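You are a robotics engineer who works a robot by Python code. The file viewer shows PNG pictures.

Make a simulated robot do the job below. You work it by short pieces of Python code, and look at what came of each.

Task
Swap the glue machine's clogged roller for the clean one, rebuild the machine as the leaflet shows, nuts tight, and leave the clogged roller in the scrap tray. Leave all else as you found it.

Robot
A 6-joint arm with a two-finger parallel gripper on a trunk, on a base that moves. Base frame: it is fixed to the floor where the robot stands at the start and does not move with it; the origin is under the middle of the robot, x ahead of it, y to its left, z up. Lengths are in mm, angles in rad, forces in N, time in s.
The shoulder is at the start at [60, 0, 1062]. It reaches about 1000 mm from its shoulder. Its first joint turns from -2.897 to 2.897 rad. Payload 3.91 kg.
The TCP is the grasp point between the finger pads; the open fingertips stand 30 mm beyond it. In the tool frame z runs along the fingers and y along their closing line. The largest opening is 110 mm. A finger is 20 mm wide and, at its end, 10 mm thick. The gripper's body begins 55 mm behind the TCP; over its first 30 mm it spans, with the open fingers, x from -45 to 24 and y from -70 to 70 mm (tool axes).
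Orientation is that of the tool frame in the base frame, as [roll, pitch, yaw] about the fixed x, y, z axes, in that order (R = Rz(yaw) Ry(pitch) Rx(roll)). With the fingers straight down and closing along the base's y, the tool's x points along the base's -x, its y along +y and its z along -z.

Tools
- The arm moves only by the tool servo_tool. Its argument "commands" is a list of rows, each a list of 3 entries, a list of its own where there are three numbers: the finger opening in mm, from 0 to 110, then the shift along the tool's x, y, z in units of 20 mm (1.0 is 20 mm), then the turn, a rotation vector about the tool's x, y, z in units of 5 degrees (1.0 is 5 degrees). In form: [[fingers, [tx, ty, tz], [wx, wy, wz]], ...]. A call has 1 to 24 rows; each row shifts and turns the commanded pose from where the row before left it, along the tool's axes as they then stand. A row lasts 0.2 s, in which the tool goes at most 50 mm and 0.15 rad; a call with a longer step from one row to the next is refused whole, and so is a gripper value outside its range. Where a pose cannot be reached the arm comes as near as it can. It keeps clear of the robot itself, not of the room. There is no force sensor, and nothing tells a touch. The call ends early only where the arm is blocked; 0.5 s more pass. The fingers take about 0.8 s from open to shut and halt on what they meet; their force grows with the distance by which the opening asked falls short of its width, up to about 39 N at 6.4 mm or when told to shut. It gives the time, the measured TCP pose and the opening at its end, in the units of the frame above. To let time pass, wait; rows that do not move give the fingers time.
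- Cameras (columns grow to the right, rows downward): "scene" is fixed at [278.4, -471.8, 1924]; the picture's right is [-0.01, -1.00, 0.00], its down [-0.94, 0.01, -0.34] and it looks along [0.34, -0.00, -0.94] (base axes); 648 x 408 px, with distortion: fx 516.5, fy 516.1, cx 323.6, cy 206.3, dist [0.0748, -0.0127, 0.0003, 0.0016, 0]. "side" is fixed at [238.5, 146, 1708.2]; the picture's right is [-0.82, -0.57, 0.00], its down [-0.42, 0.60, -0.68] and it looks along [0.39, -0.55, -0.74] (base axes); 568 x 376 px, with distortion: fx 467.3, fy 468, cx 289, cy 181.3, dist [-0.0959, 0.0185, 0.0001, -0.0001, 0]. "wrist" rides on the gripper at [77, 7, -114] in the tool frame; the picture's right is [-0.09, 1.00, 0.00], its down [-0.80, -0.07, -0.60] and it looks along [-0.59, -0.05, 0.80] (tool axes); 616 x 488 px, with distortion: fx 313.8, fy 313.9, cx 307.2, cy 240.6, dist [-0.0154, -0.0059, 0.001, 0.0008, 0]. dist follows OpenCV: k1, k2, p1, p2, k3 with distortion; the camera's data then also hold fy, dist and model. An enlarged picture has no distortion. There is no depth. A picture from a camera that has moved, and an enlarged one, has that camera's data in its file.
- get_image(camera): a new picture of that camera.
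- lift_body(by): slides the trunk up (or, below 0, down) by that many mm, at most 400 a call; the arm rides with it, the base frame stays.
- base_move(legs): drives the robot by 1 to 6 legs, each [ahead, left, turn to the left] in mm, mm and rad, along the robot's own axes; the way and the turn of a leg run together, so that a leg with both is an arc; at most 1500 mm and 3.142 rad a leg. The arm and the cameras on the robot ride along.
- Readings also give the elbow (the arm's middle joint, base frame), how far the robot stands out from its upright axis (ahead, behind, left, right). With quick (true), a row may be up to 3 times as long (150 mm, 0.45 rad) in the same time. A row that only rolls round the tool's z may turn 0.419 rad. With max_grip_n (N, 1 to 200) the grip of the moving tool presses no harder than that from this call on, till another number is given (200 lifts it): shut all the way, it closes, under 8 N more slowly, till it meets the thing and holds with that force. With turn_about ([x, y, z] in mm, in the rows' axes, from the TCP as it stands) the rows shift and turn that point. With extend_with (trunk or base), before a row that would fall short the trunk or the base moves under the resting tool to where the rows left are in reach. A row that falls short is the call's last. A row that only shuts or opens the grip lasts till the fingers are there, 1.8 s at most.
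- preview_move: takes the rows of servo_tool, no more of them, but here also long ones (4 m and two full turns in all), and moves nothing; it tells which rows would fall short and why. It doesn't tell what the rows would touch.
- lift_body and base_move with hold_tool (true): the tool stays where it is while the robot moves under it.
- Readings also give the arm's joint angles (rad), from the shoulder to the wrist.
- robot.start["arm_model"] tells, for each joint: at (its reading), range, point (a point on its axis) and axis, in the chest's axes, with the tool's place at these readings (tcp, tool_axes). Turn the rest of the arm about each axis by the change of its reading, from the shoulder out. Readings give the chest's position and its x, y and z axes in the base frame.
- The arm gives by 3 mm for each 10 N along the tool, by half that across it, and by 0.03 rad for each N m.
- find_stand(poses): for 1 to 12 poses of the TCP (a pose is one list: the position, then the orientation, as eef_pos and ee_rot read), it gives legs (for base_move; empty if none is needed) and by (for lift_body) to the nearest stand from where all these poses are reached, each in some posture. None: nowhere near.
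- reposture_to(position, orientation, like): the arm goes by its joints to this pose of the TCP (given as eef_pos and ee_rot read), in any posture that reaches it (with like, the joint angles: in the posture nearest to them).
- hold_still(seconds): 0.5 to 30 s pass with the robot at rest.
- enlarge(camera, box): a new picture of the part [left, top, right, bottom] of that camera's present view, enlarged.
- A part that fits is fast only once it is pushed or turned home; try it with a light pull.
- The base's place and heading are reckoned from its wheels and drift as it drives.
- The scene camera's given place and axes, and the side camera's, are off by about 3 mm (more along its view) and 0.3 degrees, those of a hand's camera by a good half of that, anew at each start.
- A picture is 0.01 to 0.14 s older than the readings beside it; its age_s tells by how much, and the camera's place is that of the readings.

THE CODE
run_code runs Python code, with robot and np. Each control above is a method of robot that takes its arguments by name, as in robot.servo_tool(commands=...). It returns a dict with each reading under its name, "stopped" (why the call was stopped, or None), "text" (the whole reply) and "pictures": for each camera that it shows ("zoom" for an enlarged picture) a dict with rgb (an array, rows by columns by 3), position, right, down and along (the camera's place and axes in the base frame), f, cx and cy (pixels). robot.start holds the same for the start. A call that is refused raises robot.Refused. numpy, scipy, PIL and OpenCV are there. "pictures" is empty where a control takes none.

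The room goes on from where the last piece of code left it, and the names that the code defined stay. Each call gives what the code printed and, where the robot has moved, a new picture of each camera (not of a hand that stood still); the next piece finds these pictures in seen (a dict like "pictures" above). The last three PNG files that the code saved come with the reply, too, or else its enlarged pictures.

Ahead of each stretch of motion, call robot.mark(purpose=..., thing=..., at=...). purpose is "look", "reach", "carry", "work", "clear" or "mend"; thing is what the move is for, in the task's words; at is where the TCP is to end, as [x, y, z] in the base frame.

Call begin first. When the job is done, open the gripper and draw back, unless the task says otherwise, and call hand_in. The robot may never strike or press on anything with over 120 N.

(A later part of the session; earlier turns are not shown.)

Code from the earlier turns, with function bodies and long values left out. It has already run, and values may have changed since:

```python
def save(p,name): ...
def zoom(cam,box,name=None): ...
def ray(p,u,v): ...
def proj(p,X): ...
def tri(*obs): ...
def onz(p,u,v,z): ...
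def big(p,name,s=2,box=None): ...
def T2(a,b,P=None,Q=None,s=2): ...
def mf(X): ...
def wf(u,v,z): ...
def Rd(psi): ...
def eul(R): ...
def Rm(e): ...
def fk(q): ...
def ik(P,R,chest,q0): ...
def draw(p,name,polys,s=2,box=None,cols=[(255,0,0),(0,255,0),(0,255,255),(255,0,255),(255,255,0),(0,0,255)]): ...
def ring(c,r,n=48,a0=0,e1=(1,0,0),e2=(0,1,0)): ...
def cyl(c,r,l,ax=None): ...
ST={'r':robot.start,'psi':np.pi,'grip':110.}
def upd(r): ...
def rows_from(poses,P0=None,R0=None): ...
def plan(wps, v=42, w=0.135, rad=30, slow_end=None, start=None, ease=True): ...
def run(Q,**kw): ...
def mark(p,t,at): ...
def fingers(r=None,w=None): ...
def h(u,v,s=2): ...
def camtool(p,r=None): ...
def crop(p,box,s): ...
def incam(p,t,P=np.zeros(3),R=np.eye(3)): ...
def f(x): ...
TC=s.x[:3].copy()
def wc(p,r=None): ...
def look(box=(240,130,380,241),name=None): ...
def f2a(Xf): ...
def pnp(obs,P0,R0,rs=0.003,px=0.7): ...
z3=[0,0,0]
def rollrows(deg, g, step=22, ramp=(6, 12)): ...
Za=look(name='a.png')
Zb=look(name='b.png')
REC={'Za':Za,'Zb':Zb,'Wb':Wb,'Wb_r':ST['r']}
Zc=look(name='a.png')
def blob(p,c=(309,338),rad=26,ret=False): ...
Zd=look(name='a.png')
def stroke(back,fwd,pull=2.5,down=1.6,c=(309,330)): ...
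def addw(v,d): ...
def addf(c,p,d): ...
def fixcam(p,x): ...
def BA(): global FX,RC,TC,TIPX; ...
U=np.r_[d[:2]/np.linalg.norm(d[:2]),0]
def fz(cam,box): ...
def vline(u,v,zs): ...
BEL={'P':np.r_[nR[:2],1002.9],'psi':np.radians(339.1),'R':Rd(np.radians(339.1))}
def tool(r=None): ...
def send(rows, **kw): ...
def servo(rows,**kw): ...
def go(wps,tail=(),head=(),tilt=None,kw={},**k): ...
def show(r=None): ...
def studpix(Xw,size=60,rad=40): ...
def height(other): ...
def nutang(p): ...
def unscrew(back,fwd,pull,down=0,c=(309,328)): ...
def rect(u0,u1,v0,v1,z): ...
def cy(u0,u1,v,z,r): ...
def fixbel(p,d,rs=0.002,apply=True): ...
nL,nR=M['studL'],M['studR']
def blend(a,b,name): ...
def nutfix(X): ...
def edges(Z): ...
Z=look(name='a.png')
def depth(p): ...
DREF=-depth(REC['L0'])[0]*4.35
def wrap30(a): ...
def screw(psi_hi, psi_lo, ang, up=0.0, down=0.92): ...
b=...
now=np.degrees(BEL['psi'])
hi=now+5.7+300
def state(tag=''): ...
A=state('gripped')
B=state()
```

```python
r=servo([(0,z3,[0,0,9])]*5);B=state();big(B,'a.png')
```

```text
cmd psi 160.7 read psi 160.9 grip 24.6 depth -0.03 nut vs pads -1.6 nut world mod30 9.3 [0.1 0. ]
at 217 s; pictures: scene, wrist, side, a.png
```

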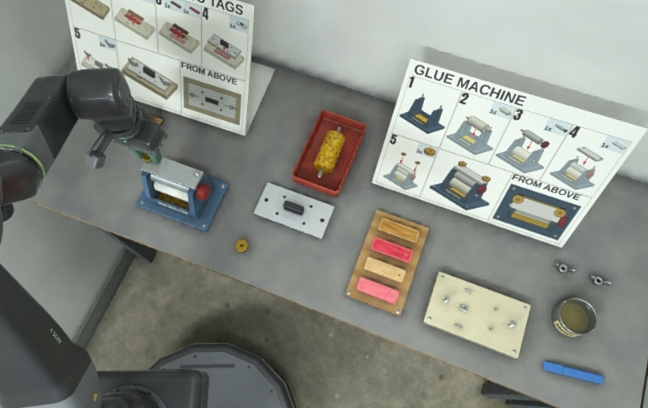

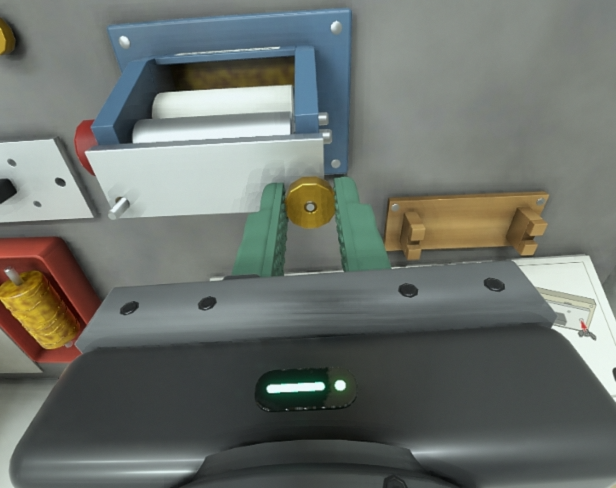

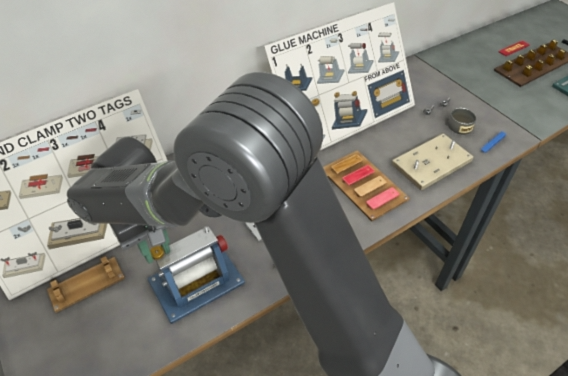

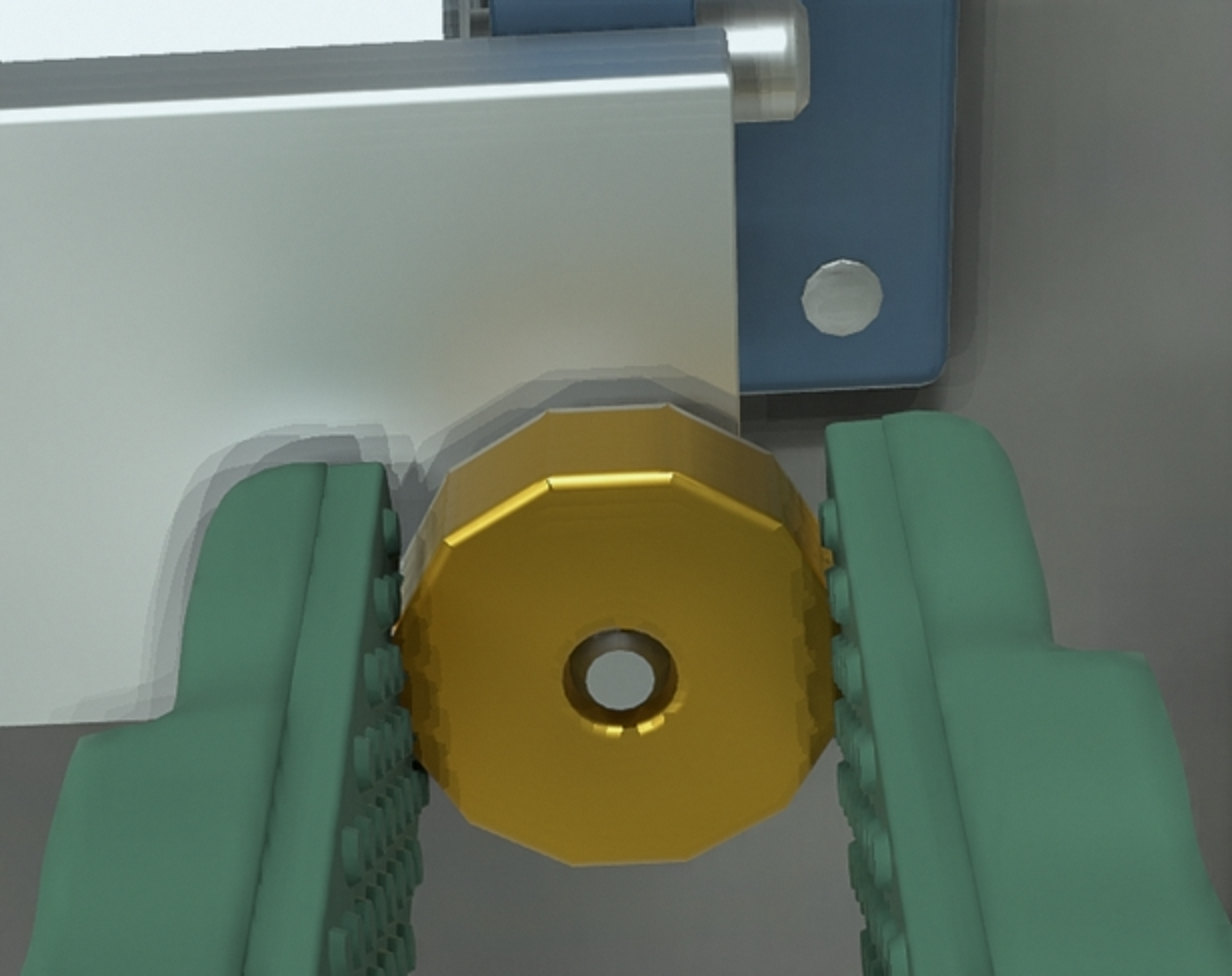

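```python
def tighten(n=5,step=(8,8,8)):
    prev=wrap30(nutang(look())[2]);out=[]
    for i in range(n):
        r=servo([(0,z3,[0,0,x]) for x in step]);B=state();out.append(B);a=wrap30(nutang(B)[2])
        lag=np.degrees(ST['psi']-BEL['psi'])
        if abs(wrap30(a-prev))>3 or abs(lag)>1.2: break
        prev=a
    return out
out=tighten(4,(8,8,6));big(out[-1],'a.png')
```

```text
cmd psi 138.7 read psi 138.8 grip 24.6 depth 0.00 nut vs pads -3.6 nut world mod30 15.2 [0.08 0.  ]
 cmd psi 116.7 read psi 116.7 grip 24.6 depth -0.05 nut vs pads -3.5 nut world mod30 23.1 [0.11 0.02]
 cmd psi 94.7 read psi 94.7 grip 24.6 depth -0.13 nut vs pads -2.7 nut world mod30 2.0 [0.15 0.06]
 cmd psi 72.7 read psi 73.1 grip 24.6 depth -0.24 nut vs pads -3.4 nut world mod30 9.7 [0.19 0.08]
at 220 s; pictures: scene, wrist, side, a.png
```

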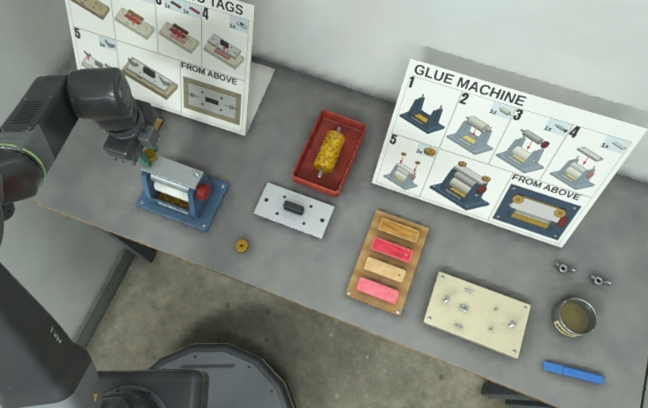

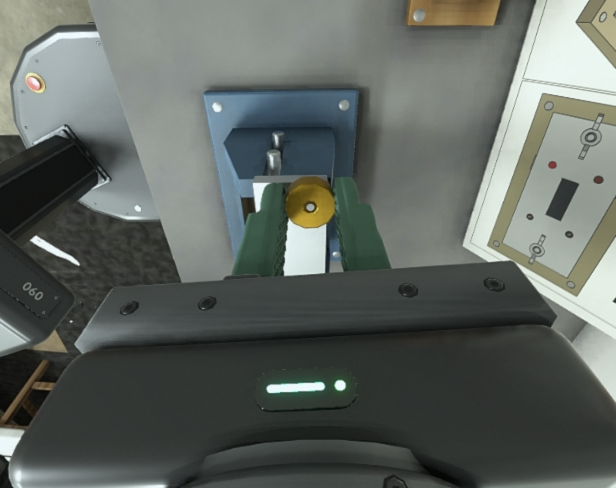

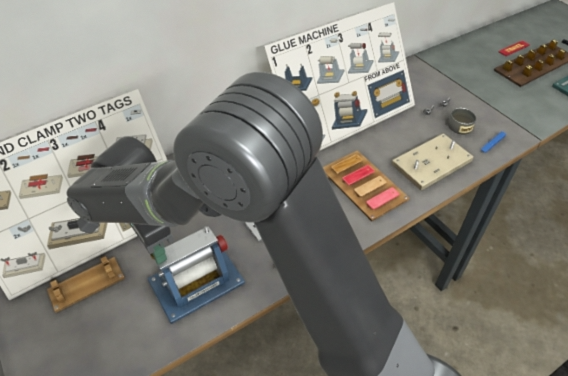

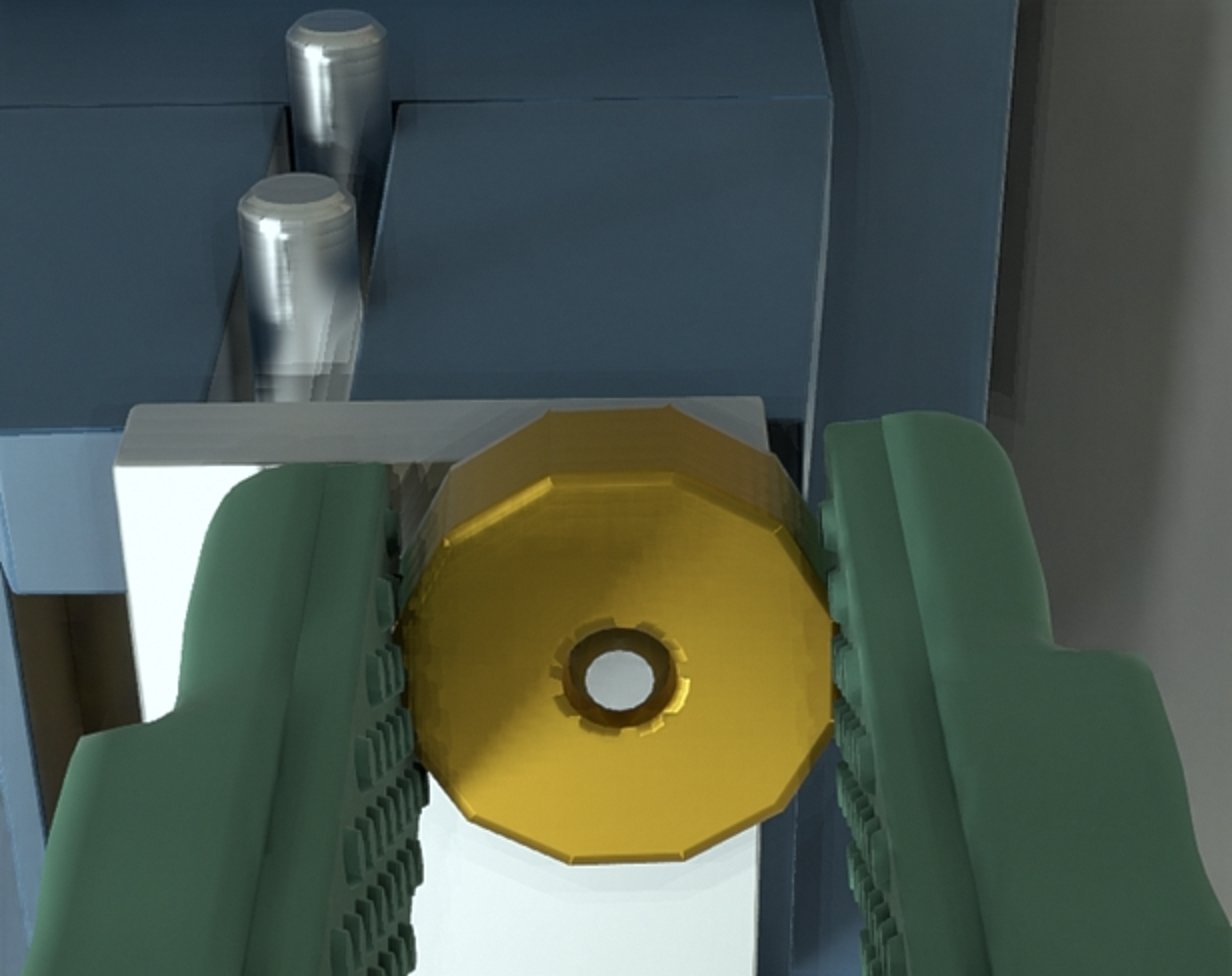

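```python
out=tighten(2,(9,9,7.5));big(out[-1],'a.png');print(ST['r']['text'])
Q2=fz('side',[143,235,179,271]);big(Q2,'b.png')
```

```text
cmd psi 47.2 read psi 47.5 grip 24.6 depth -0.32 nut vs pads -2.9 nut world mod30 14.6 [ 0.24 -0.07]
 cmd psi 21.7 read psi 22.2 grip 24.6 depth -0.23 nut vs pads -2.9 nut world mod30 19.3 [ 0.13 -0.05]
time_s: 222.4
eef_pos: [723.6, -119.0, 997.7]
ee_rot: [-3.14, -0.003, 0.388]
grip_width: 24.6
joint angles: [-0.093, 0.665, 0.0, 1.436, 0.01, 1.031, 2.843]
elbow: [423.8, -87.5, 1431.4]
joints allow a turn about the tool's z of: [0.0, -5.76]
trunk travel left (down, up): [-477.0, 63.0]
robot x, y, heading: [140.8, -111.8, 0.002]
stands out: [683.0, 280.0, 281.0, 280.0]
chest position: [147.4, -103.7, 1061.3]
chest axes: [[1.0, 0.003, -0.0063], [-0.0031, 1.0, -0.0056], [0.0063, 0.0056, 1.0]]
at 222 s; pictures: scene, wrist, side, a.png, b.png
```

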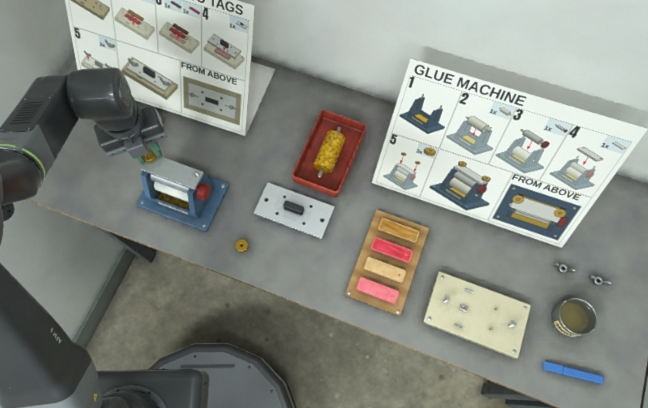

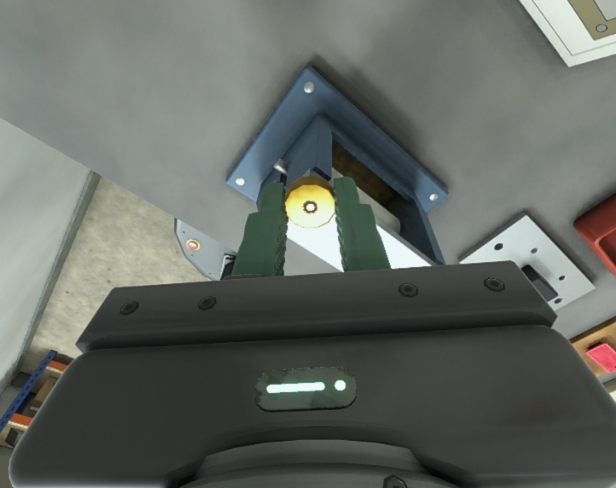

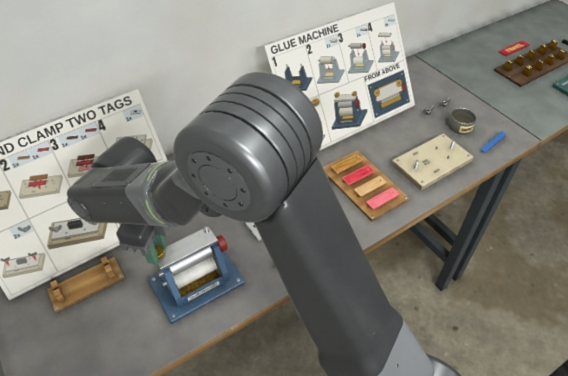

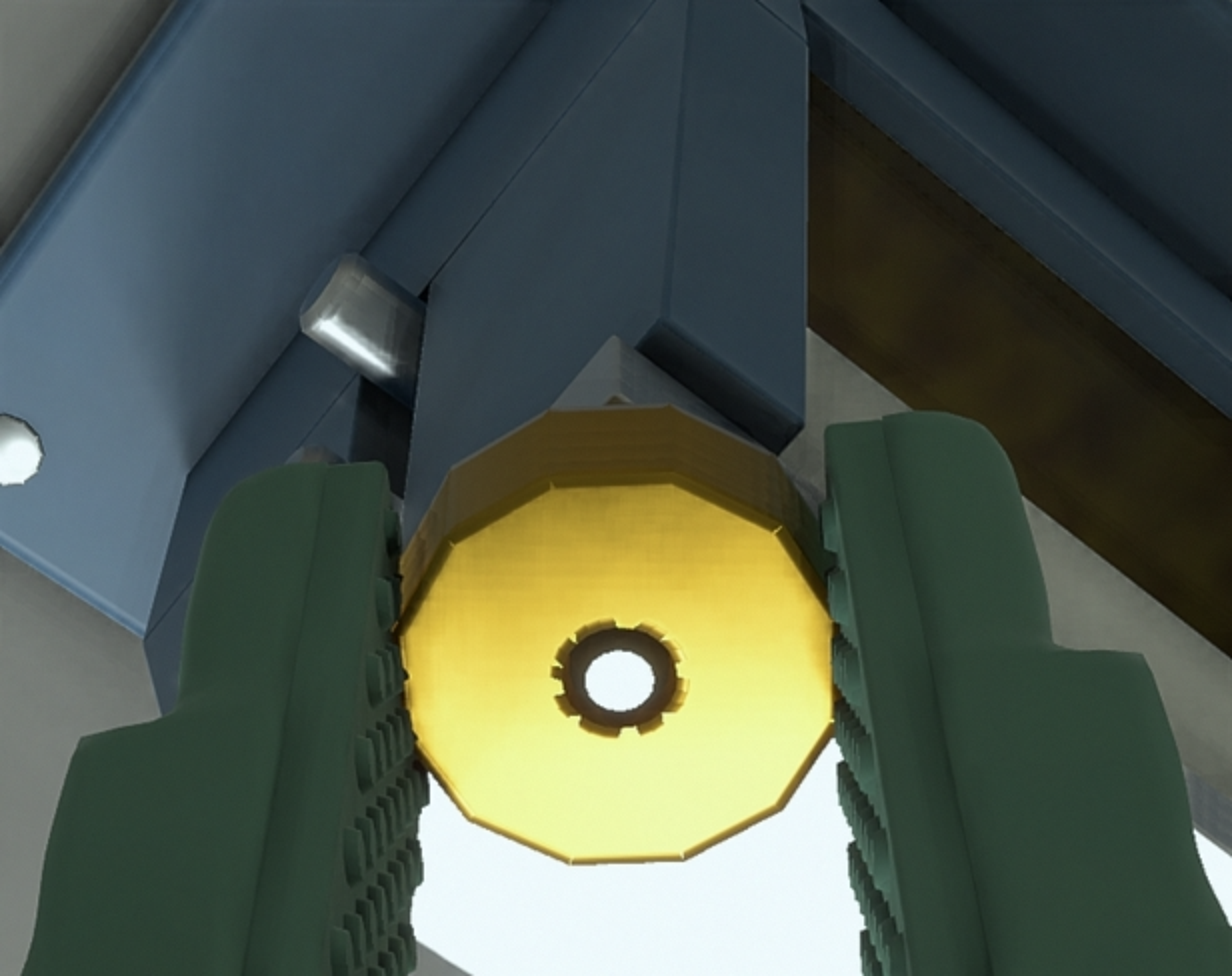

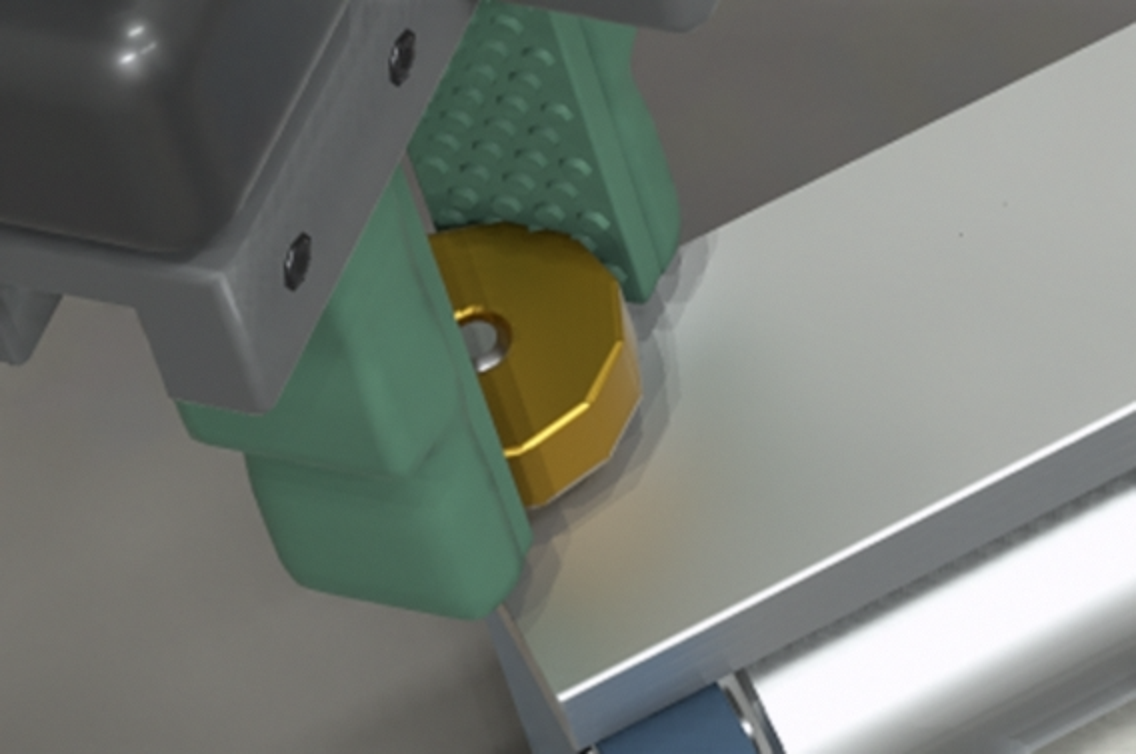

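```python
r=servo([(35,z3,z3)]);Zo=state('open');Q2=fz('side',[143,235,179,271])
a=wrap30(nutang(Zo)[2]);now=np.degrees(BEL['psi']);hi=now+a+300
r=servo([(35,[0,0,0.3],[0,0,-7])]+rollrows(hi-now-7,35,step=23.5,ramp=(14,))+[(0,z3,z3)])
A=state('gripped');print(ST['r']['joint angles'])
r=servo([(0,z3,[0,0,9])]*5);B=state();print(ST['r']['joint angles']);big(A,'a.png');big(B,'b.png')
```

```text
open cmd psi 21.7 read psi 21.8 grip 35.6 depth -0.31 nut vs pads -3.3 nut world mod30 18.5 [ 0.17 -0.97]
gripped cmd psi 318.4 read psi 318.2 grip 26.0 depth -0.18 nut vs pads 0.9 nut world mod30 19.0 [0.51 0.05]
[-0.093, 0.665, 0.0, 1.435, 0.007, 1.033, -2.321]
 cmd psi 273.4 read psi 274.3 grip 23.9 depth -0.22 nut vs pads -4.9 nut world mod30 29.4 [-0.18 -0.01]
[-0.093, 0.665, 0.0, 1.436, 0.003, 1.033, -1.553]
at 229 s; pictures: scene, wrist, side, a.png, b.png
```

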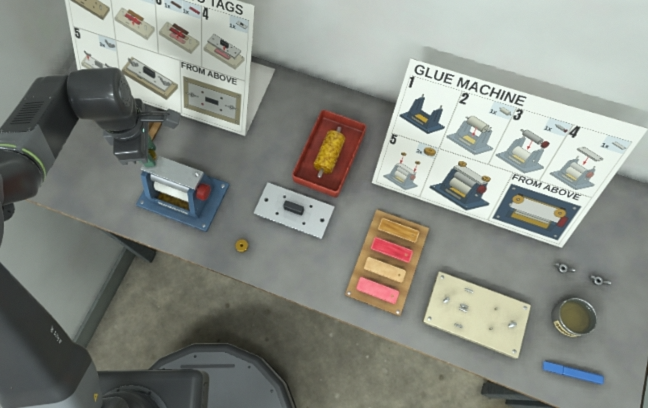

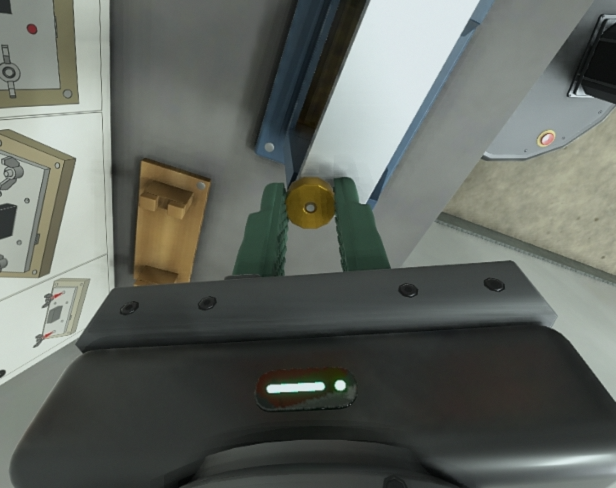

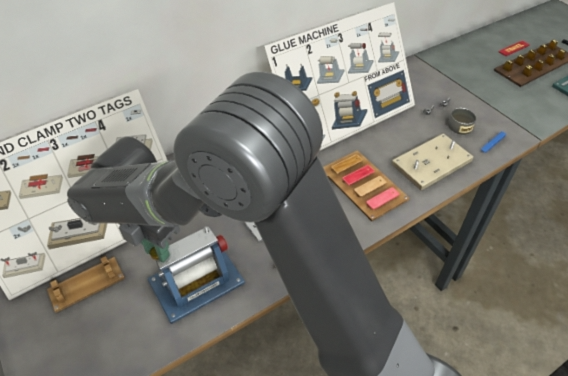

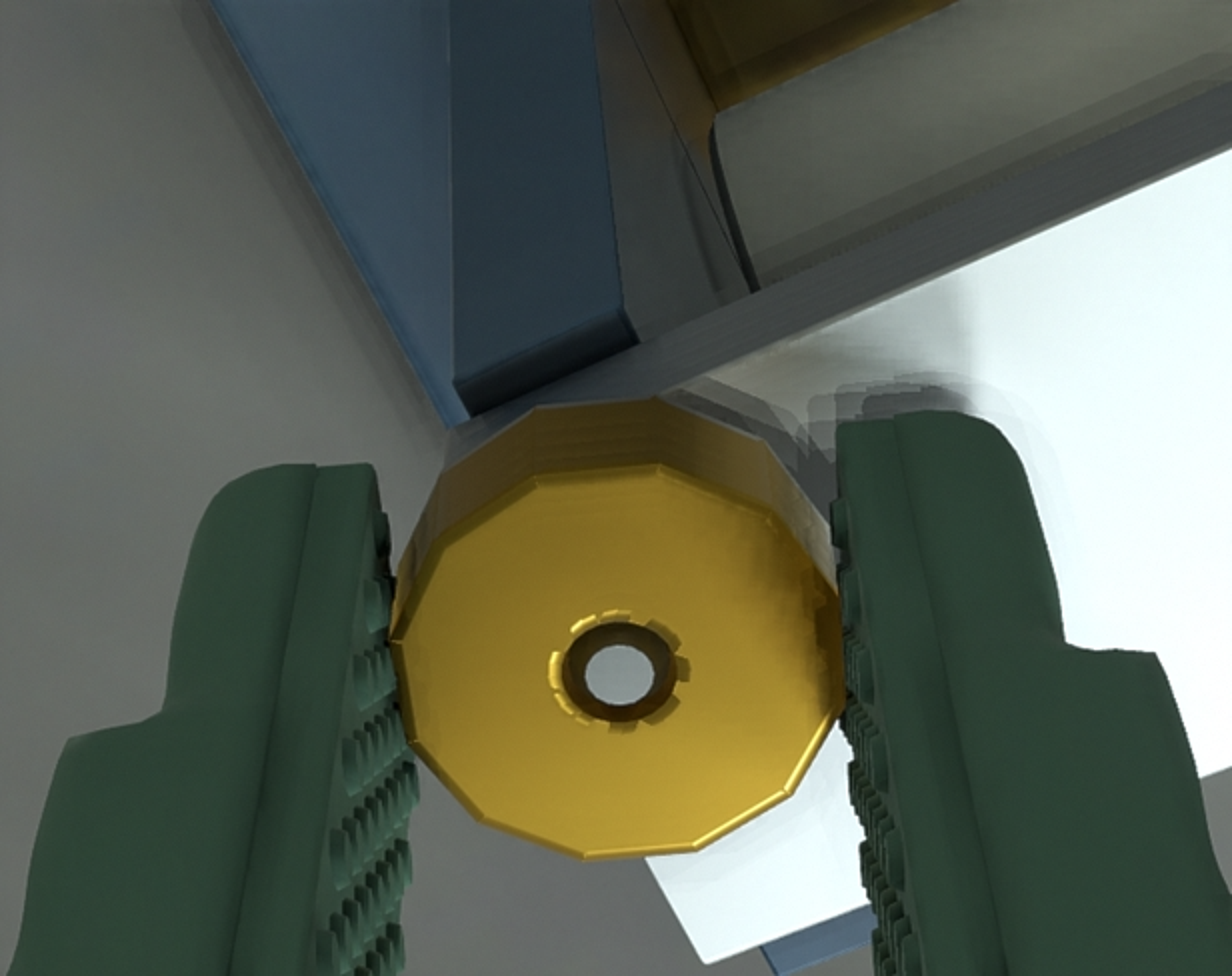

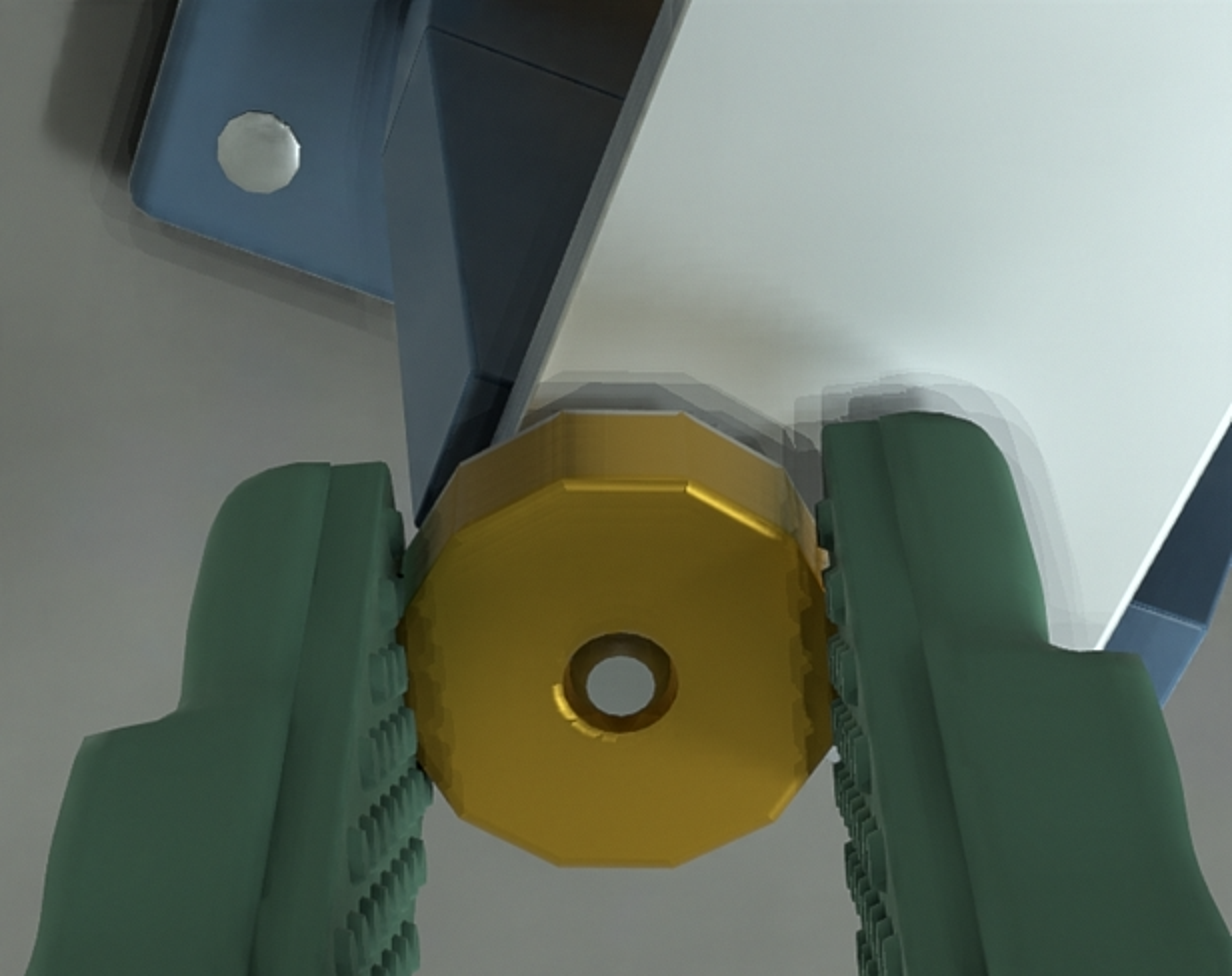

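```python
r=servo([(0,z3,[0,0,7]),(0,z3,[0,0,6])]);B=state();print(ST['r']['joint angles']);big(B,'b.png')
```

```text
cmd psi 260.4 read psi 261.6 grip 24.0 depth -0.22 nut vs pads -5.0 nut world mod30 16.6 [-0.05 -0.01]
[-0.093, 0.665, 0.0, 1.436, 0.003, 1.033, -1.33]
at 229 s; pictures: scene, wrist, side, b.png
```

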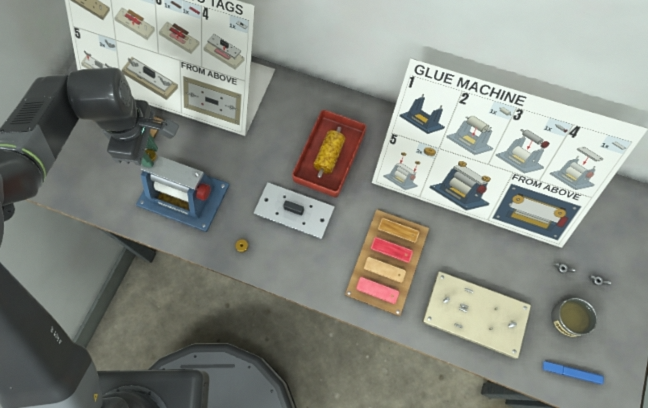

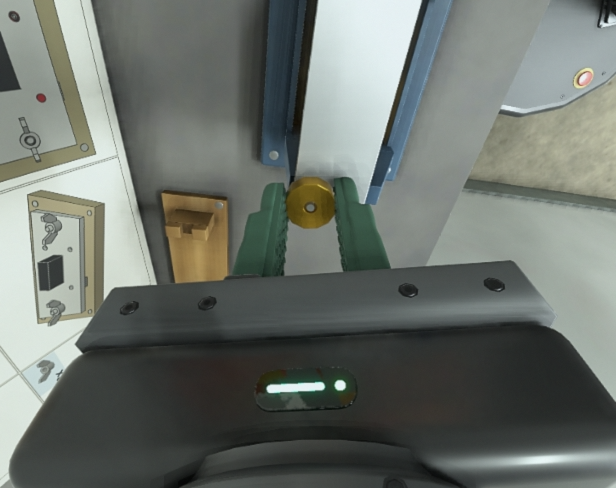

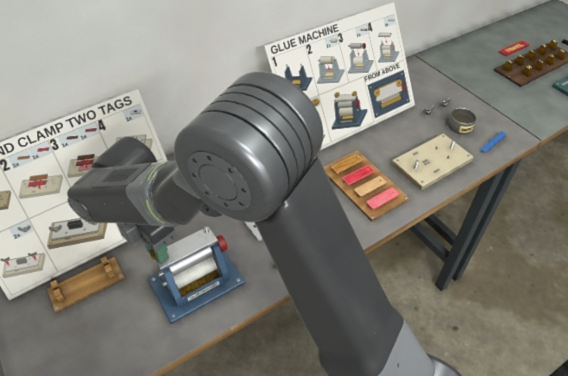

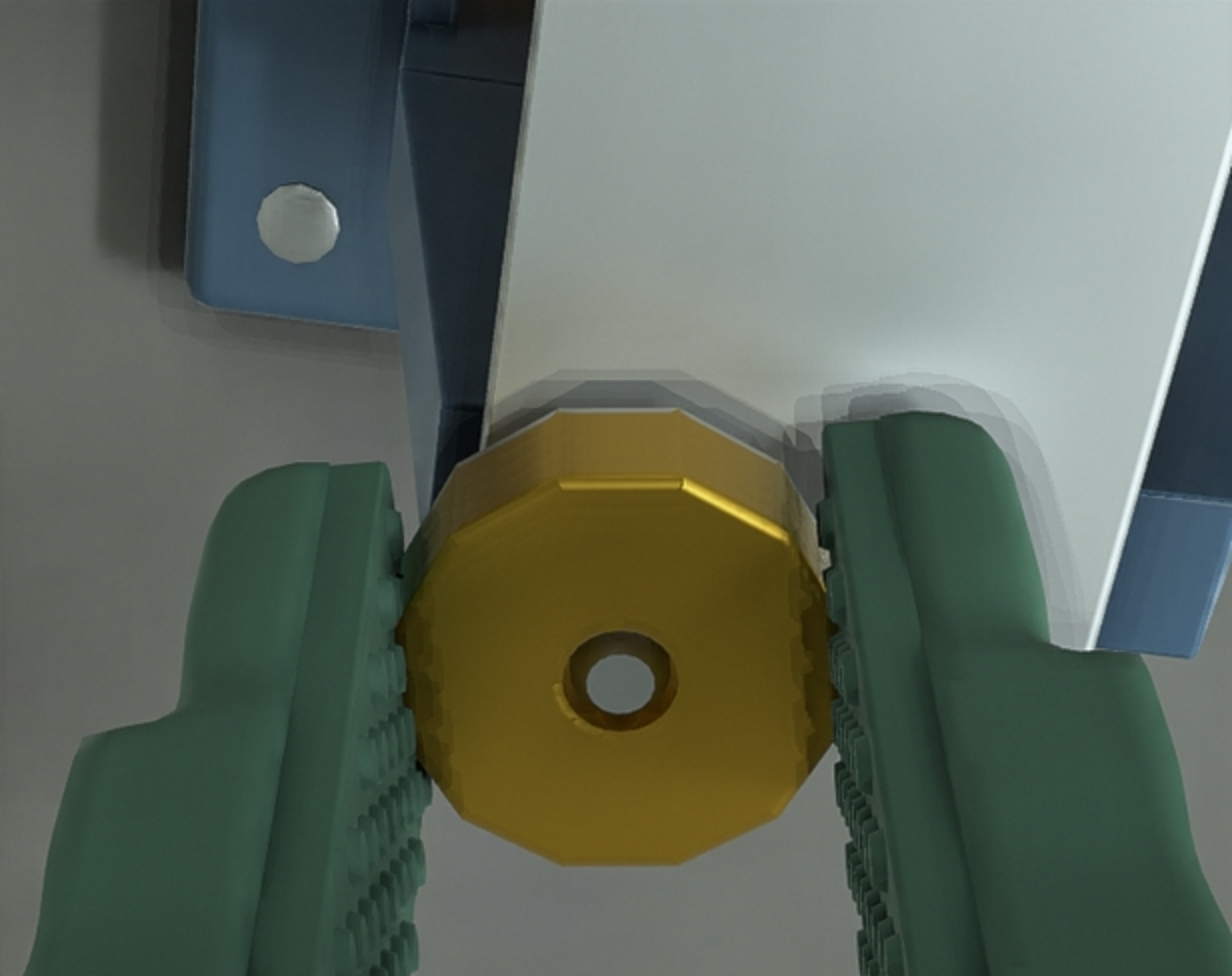

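```python
def lagq(): return (-2.892+np.radians(351-np.degrees(BEL['psi'])))-ST['r']['joint angles'][6]
r=servo([(0,z3,[0,0,7]),(0,z3,[0,0,7]),(0,z3,[0,0,6])]);B=state();print(ST['r']['joint angles'],lagq());big(B,'b.png')
```

```text
cmd psi 240.4 read psi 241.4 grip 24.8 depth -0.25 nut vs pads -0.6 nut world mod30 0.8 [ 0.4  -0.02]
[-0.093, 0.667, 0.0, 1.435, 0.007, 1.037, -0.979] 0.0167295194376772
at 230 s; pictures: scene, wrist, side, b.png
```

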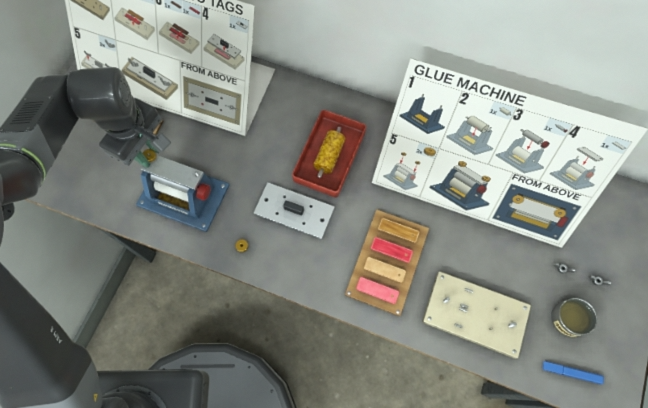

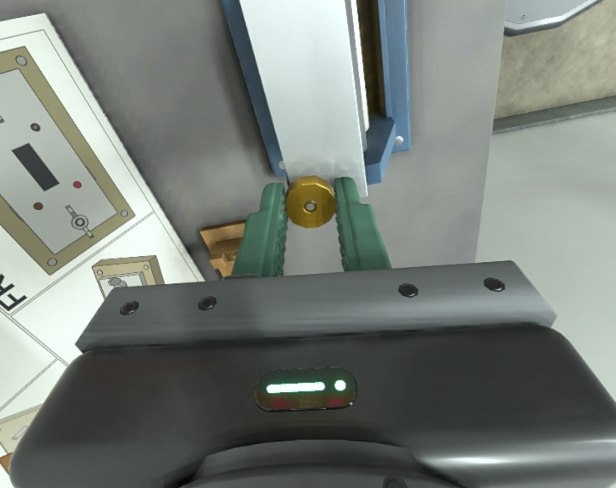

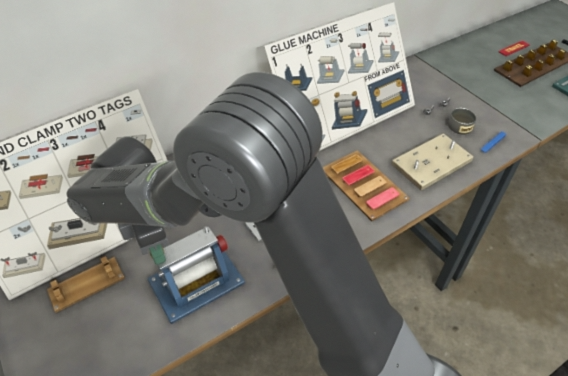

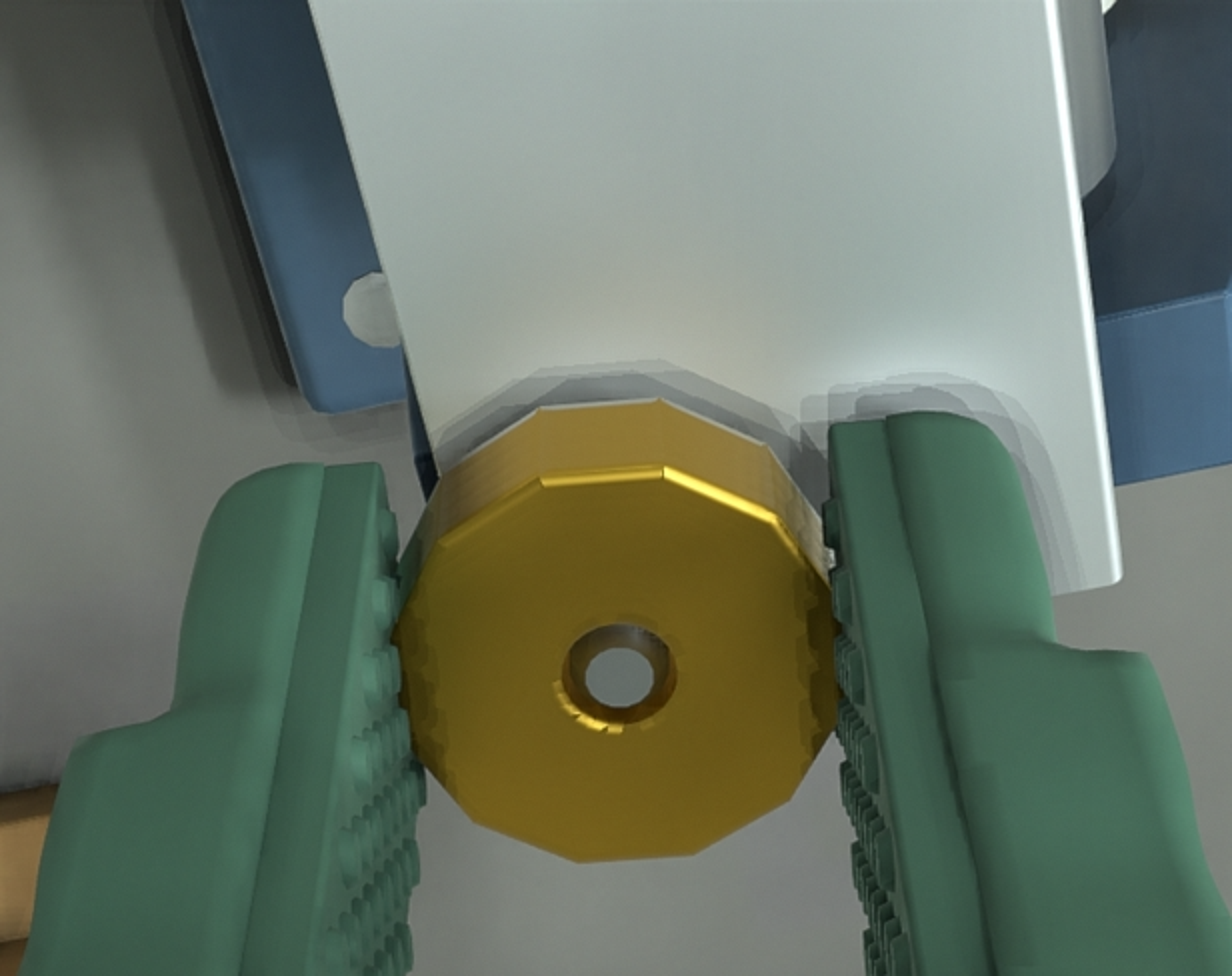

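```python
r=servo([(0,z3,[0,0,6]),(0,z3,[0,0,6])]);B=state();print(lagq());big(B,'a.png')
r=servo([(0,z3,[0,0,6]),(0,z3,[0,0,6])]);B=state();print(lagq());big(B,'b.png')
```

```text
cmd psi 228.4 read psi 229.3 grip 26.2 depth -0.22 nut vs pads 7.3 nut world mod30 26.6 [0.88 0.03]
0.013169029676996846
 cmd psi 216.4 read psi 216.8 grip 25.1 depth -0.21 nut vs pads -5.8 nut world mod30 1.0 [0.53 0.05]
0.006608539916315825
at 232 s; pictures: scene, wrist, side, a.png, b.png
```

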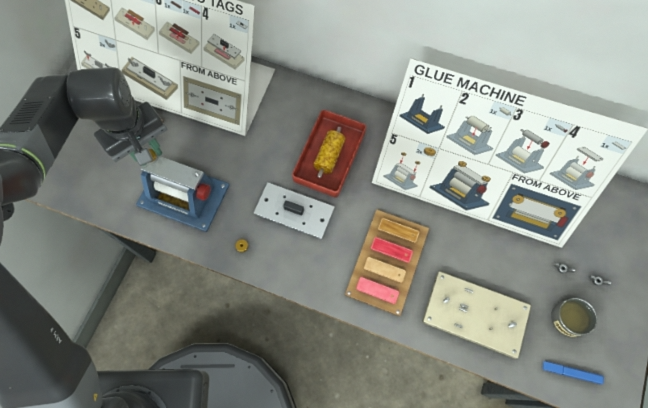

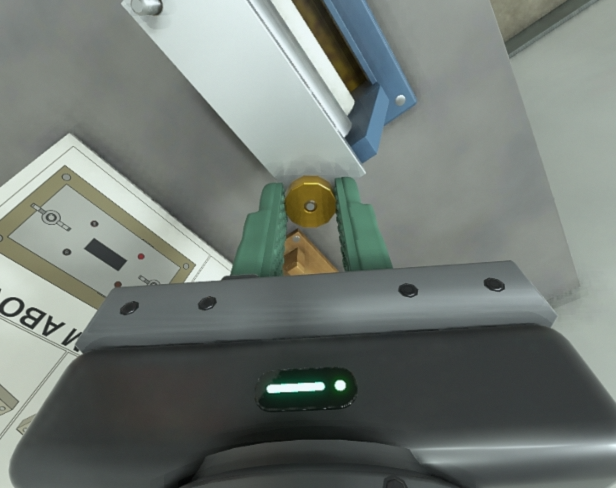

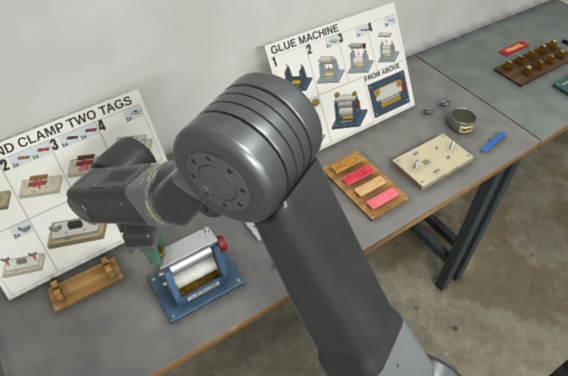

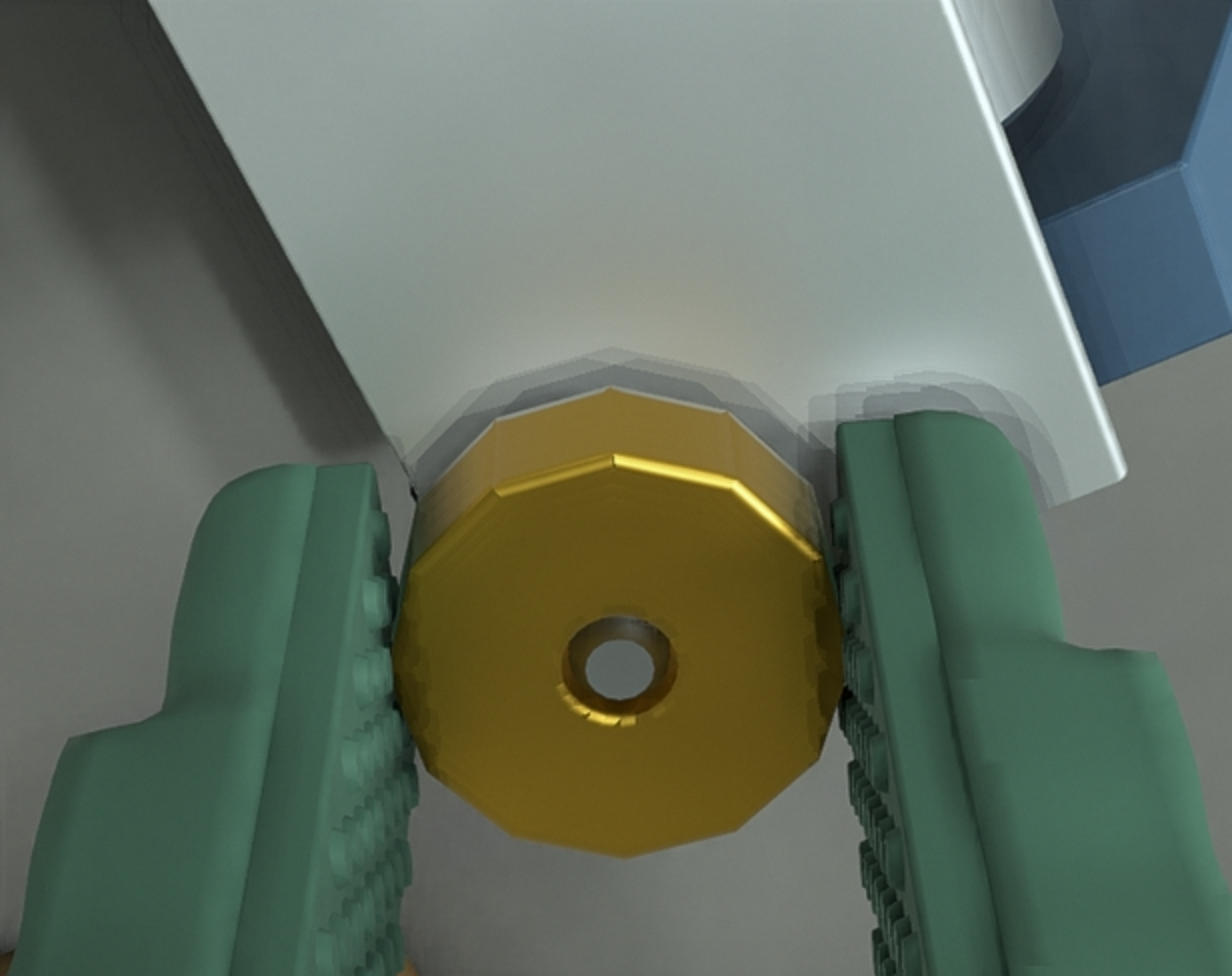

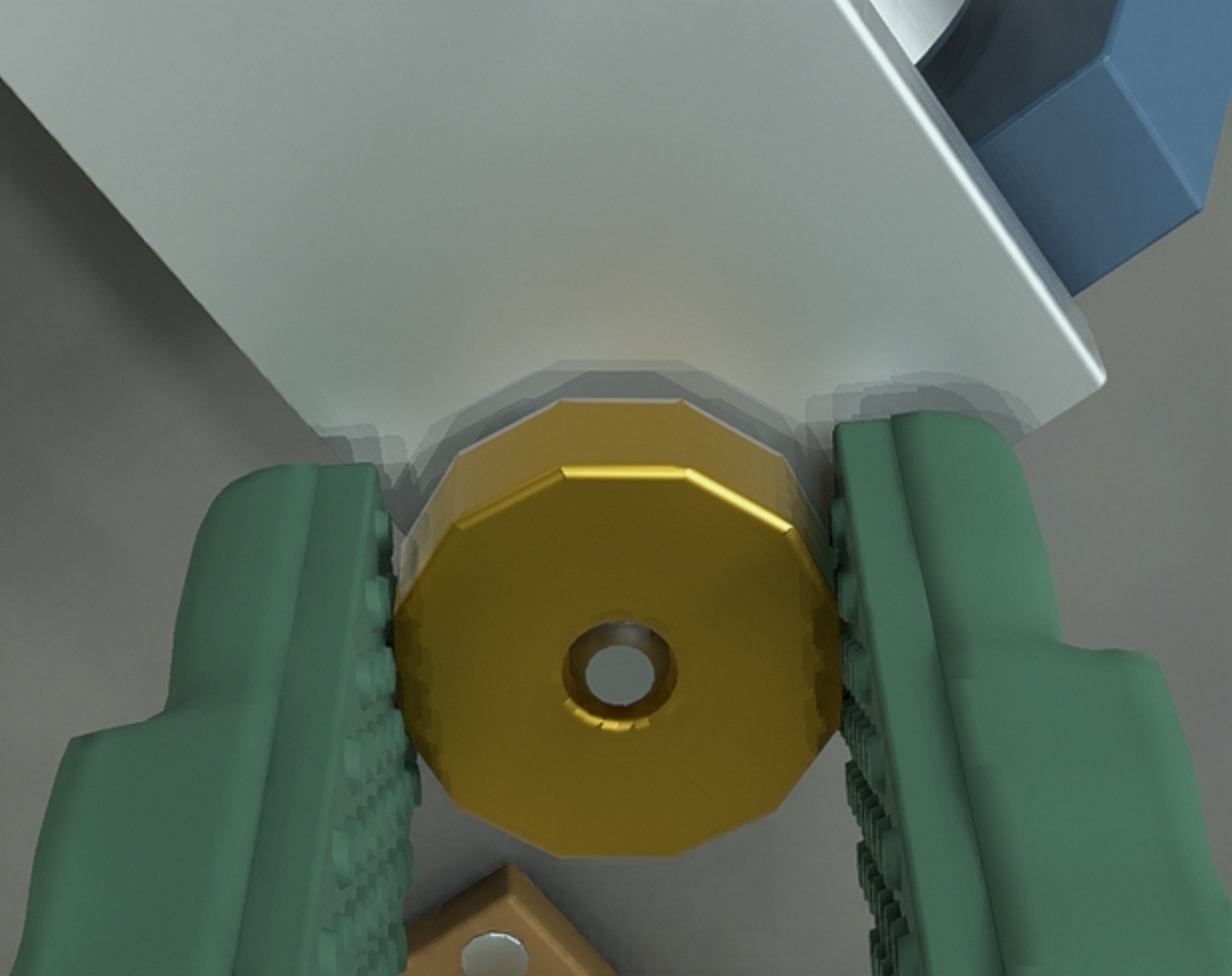

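```python
mark('clear','left nut',np.r_[nL[:2],1040])
r=servo([(40,z3,z3)]);B=state('open');big(B,'b.png')
Zs,Ps,Rs=REC['nutR_down'];x=nutang(Zs);print(x);tR=Ps+Rs@[x[0],x[1],0];tR[2]=864
a,b=nutfix(tR);draw(a,'c.png',[ring(tR,13.45,12,np.radians(249.1+wrap30(x[2])+15))],s=1)
gR=np.r_[tR[:2],882.7];pr=np.radians(279.1+wrap30(x[2]))
mark('reach','right nut',gR)
r=go([(np.r_[nL[:2],1048],np.radians(219),40),(gR+[0,0,155]-8*U,pr-0.06,40),(gR+[0,0,35],pr,40),(gR,None,40)],rad=55,slow_end=(8,6))
Z=look(name='a.png');print(nutang(Z))
```

```text
open cmd psi 216.4 read psi 216.3 grip 40.5 depth -0.37 nut vs pads -6.2 nut world mod30 0.1 [0.99 0.56]
[-0.16 -0.18 24.24]
16 rows
t 236.2 belief mf [169.6  -60.09 882.7 ] psi 273.34 | read-belief [ 0.35 -0.08 -0.1 ] [-1. -1. -2.] grip 40.5 q [0.33, 0.723, 0.0, 1.84, 0.012, 0.576, -1.965]
[-0.36  1.7   0.01]
at 236 s; pictures: scene, wrist, side, b.png, c.png, a.png
```

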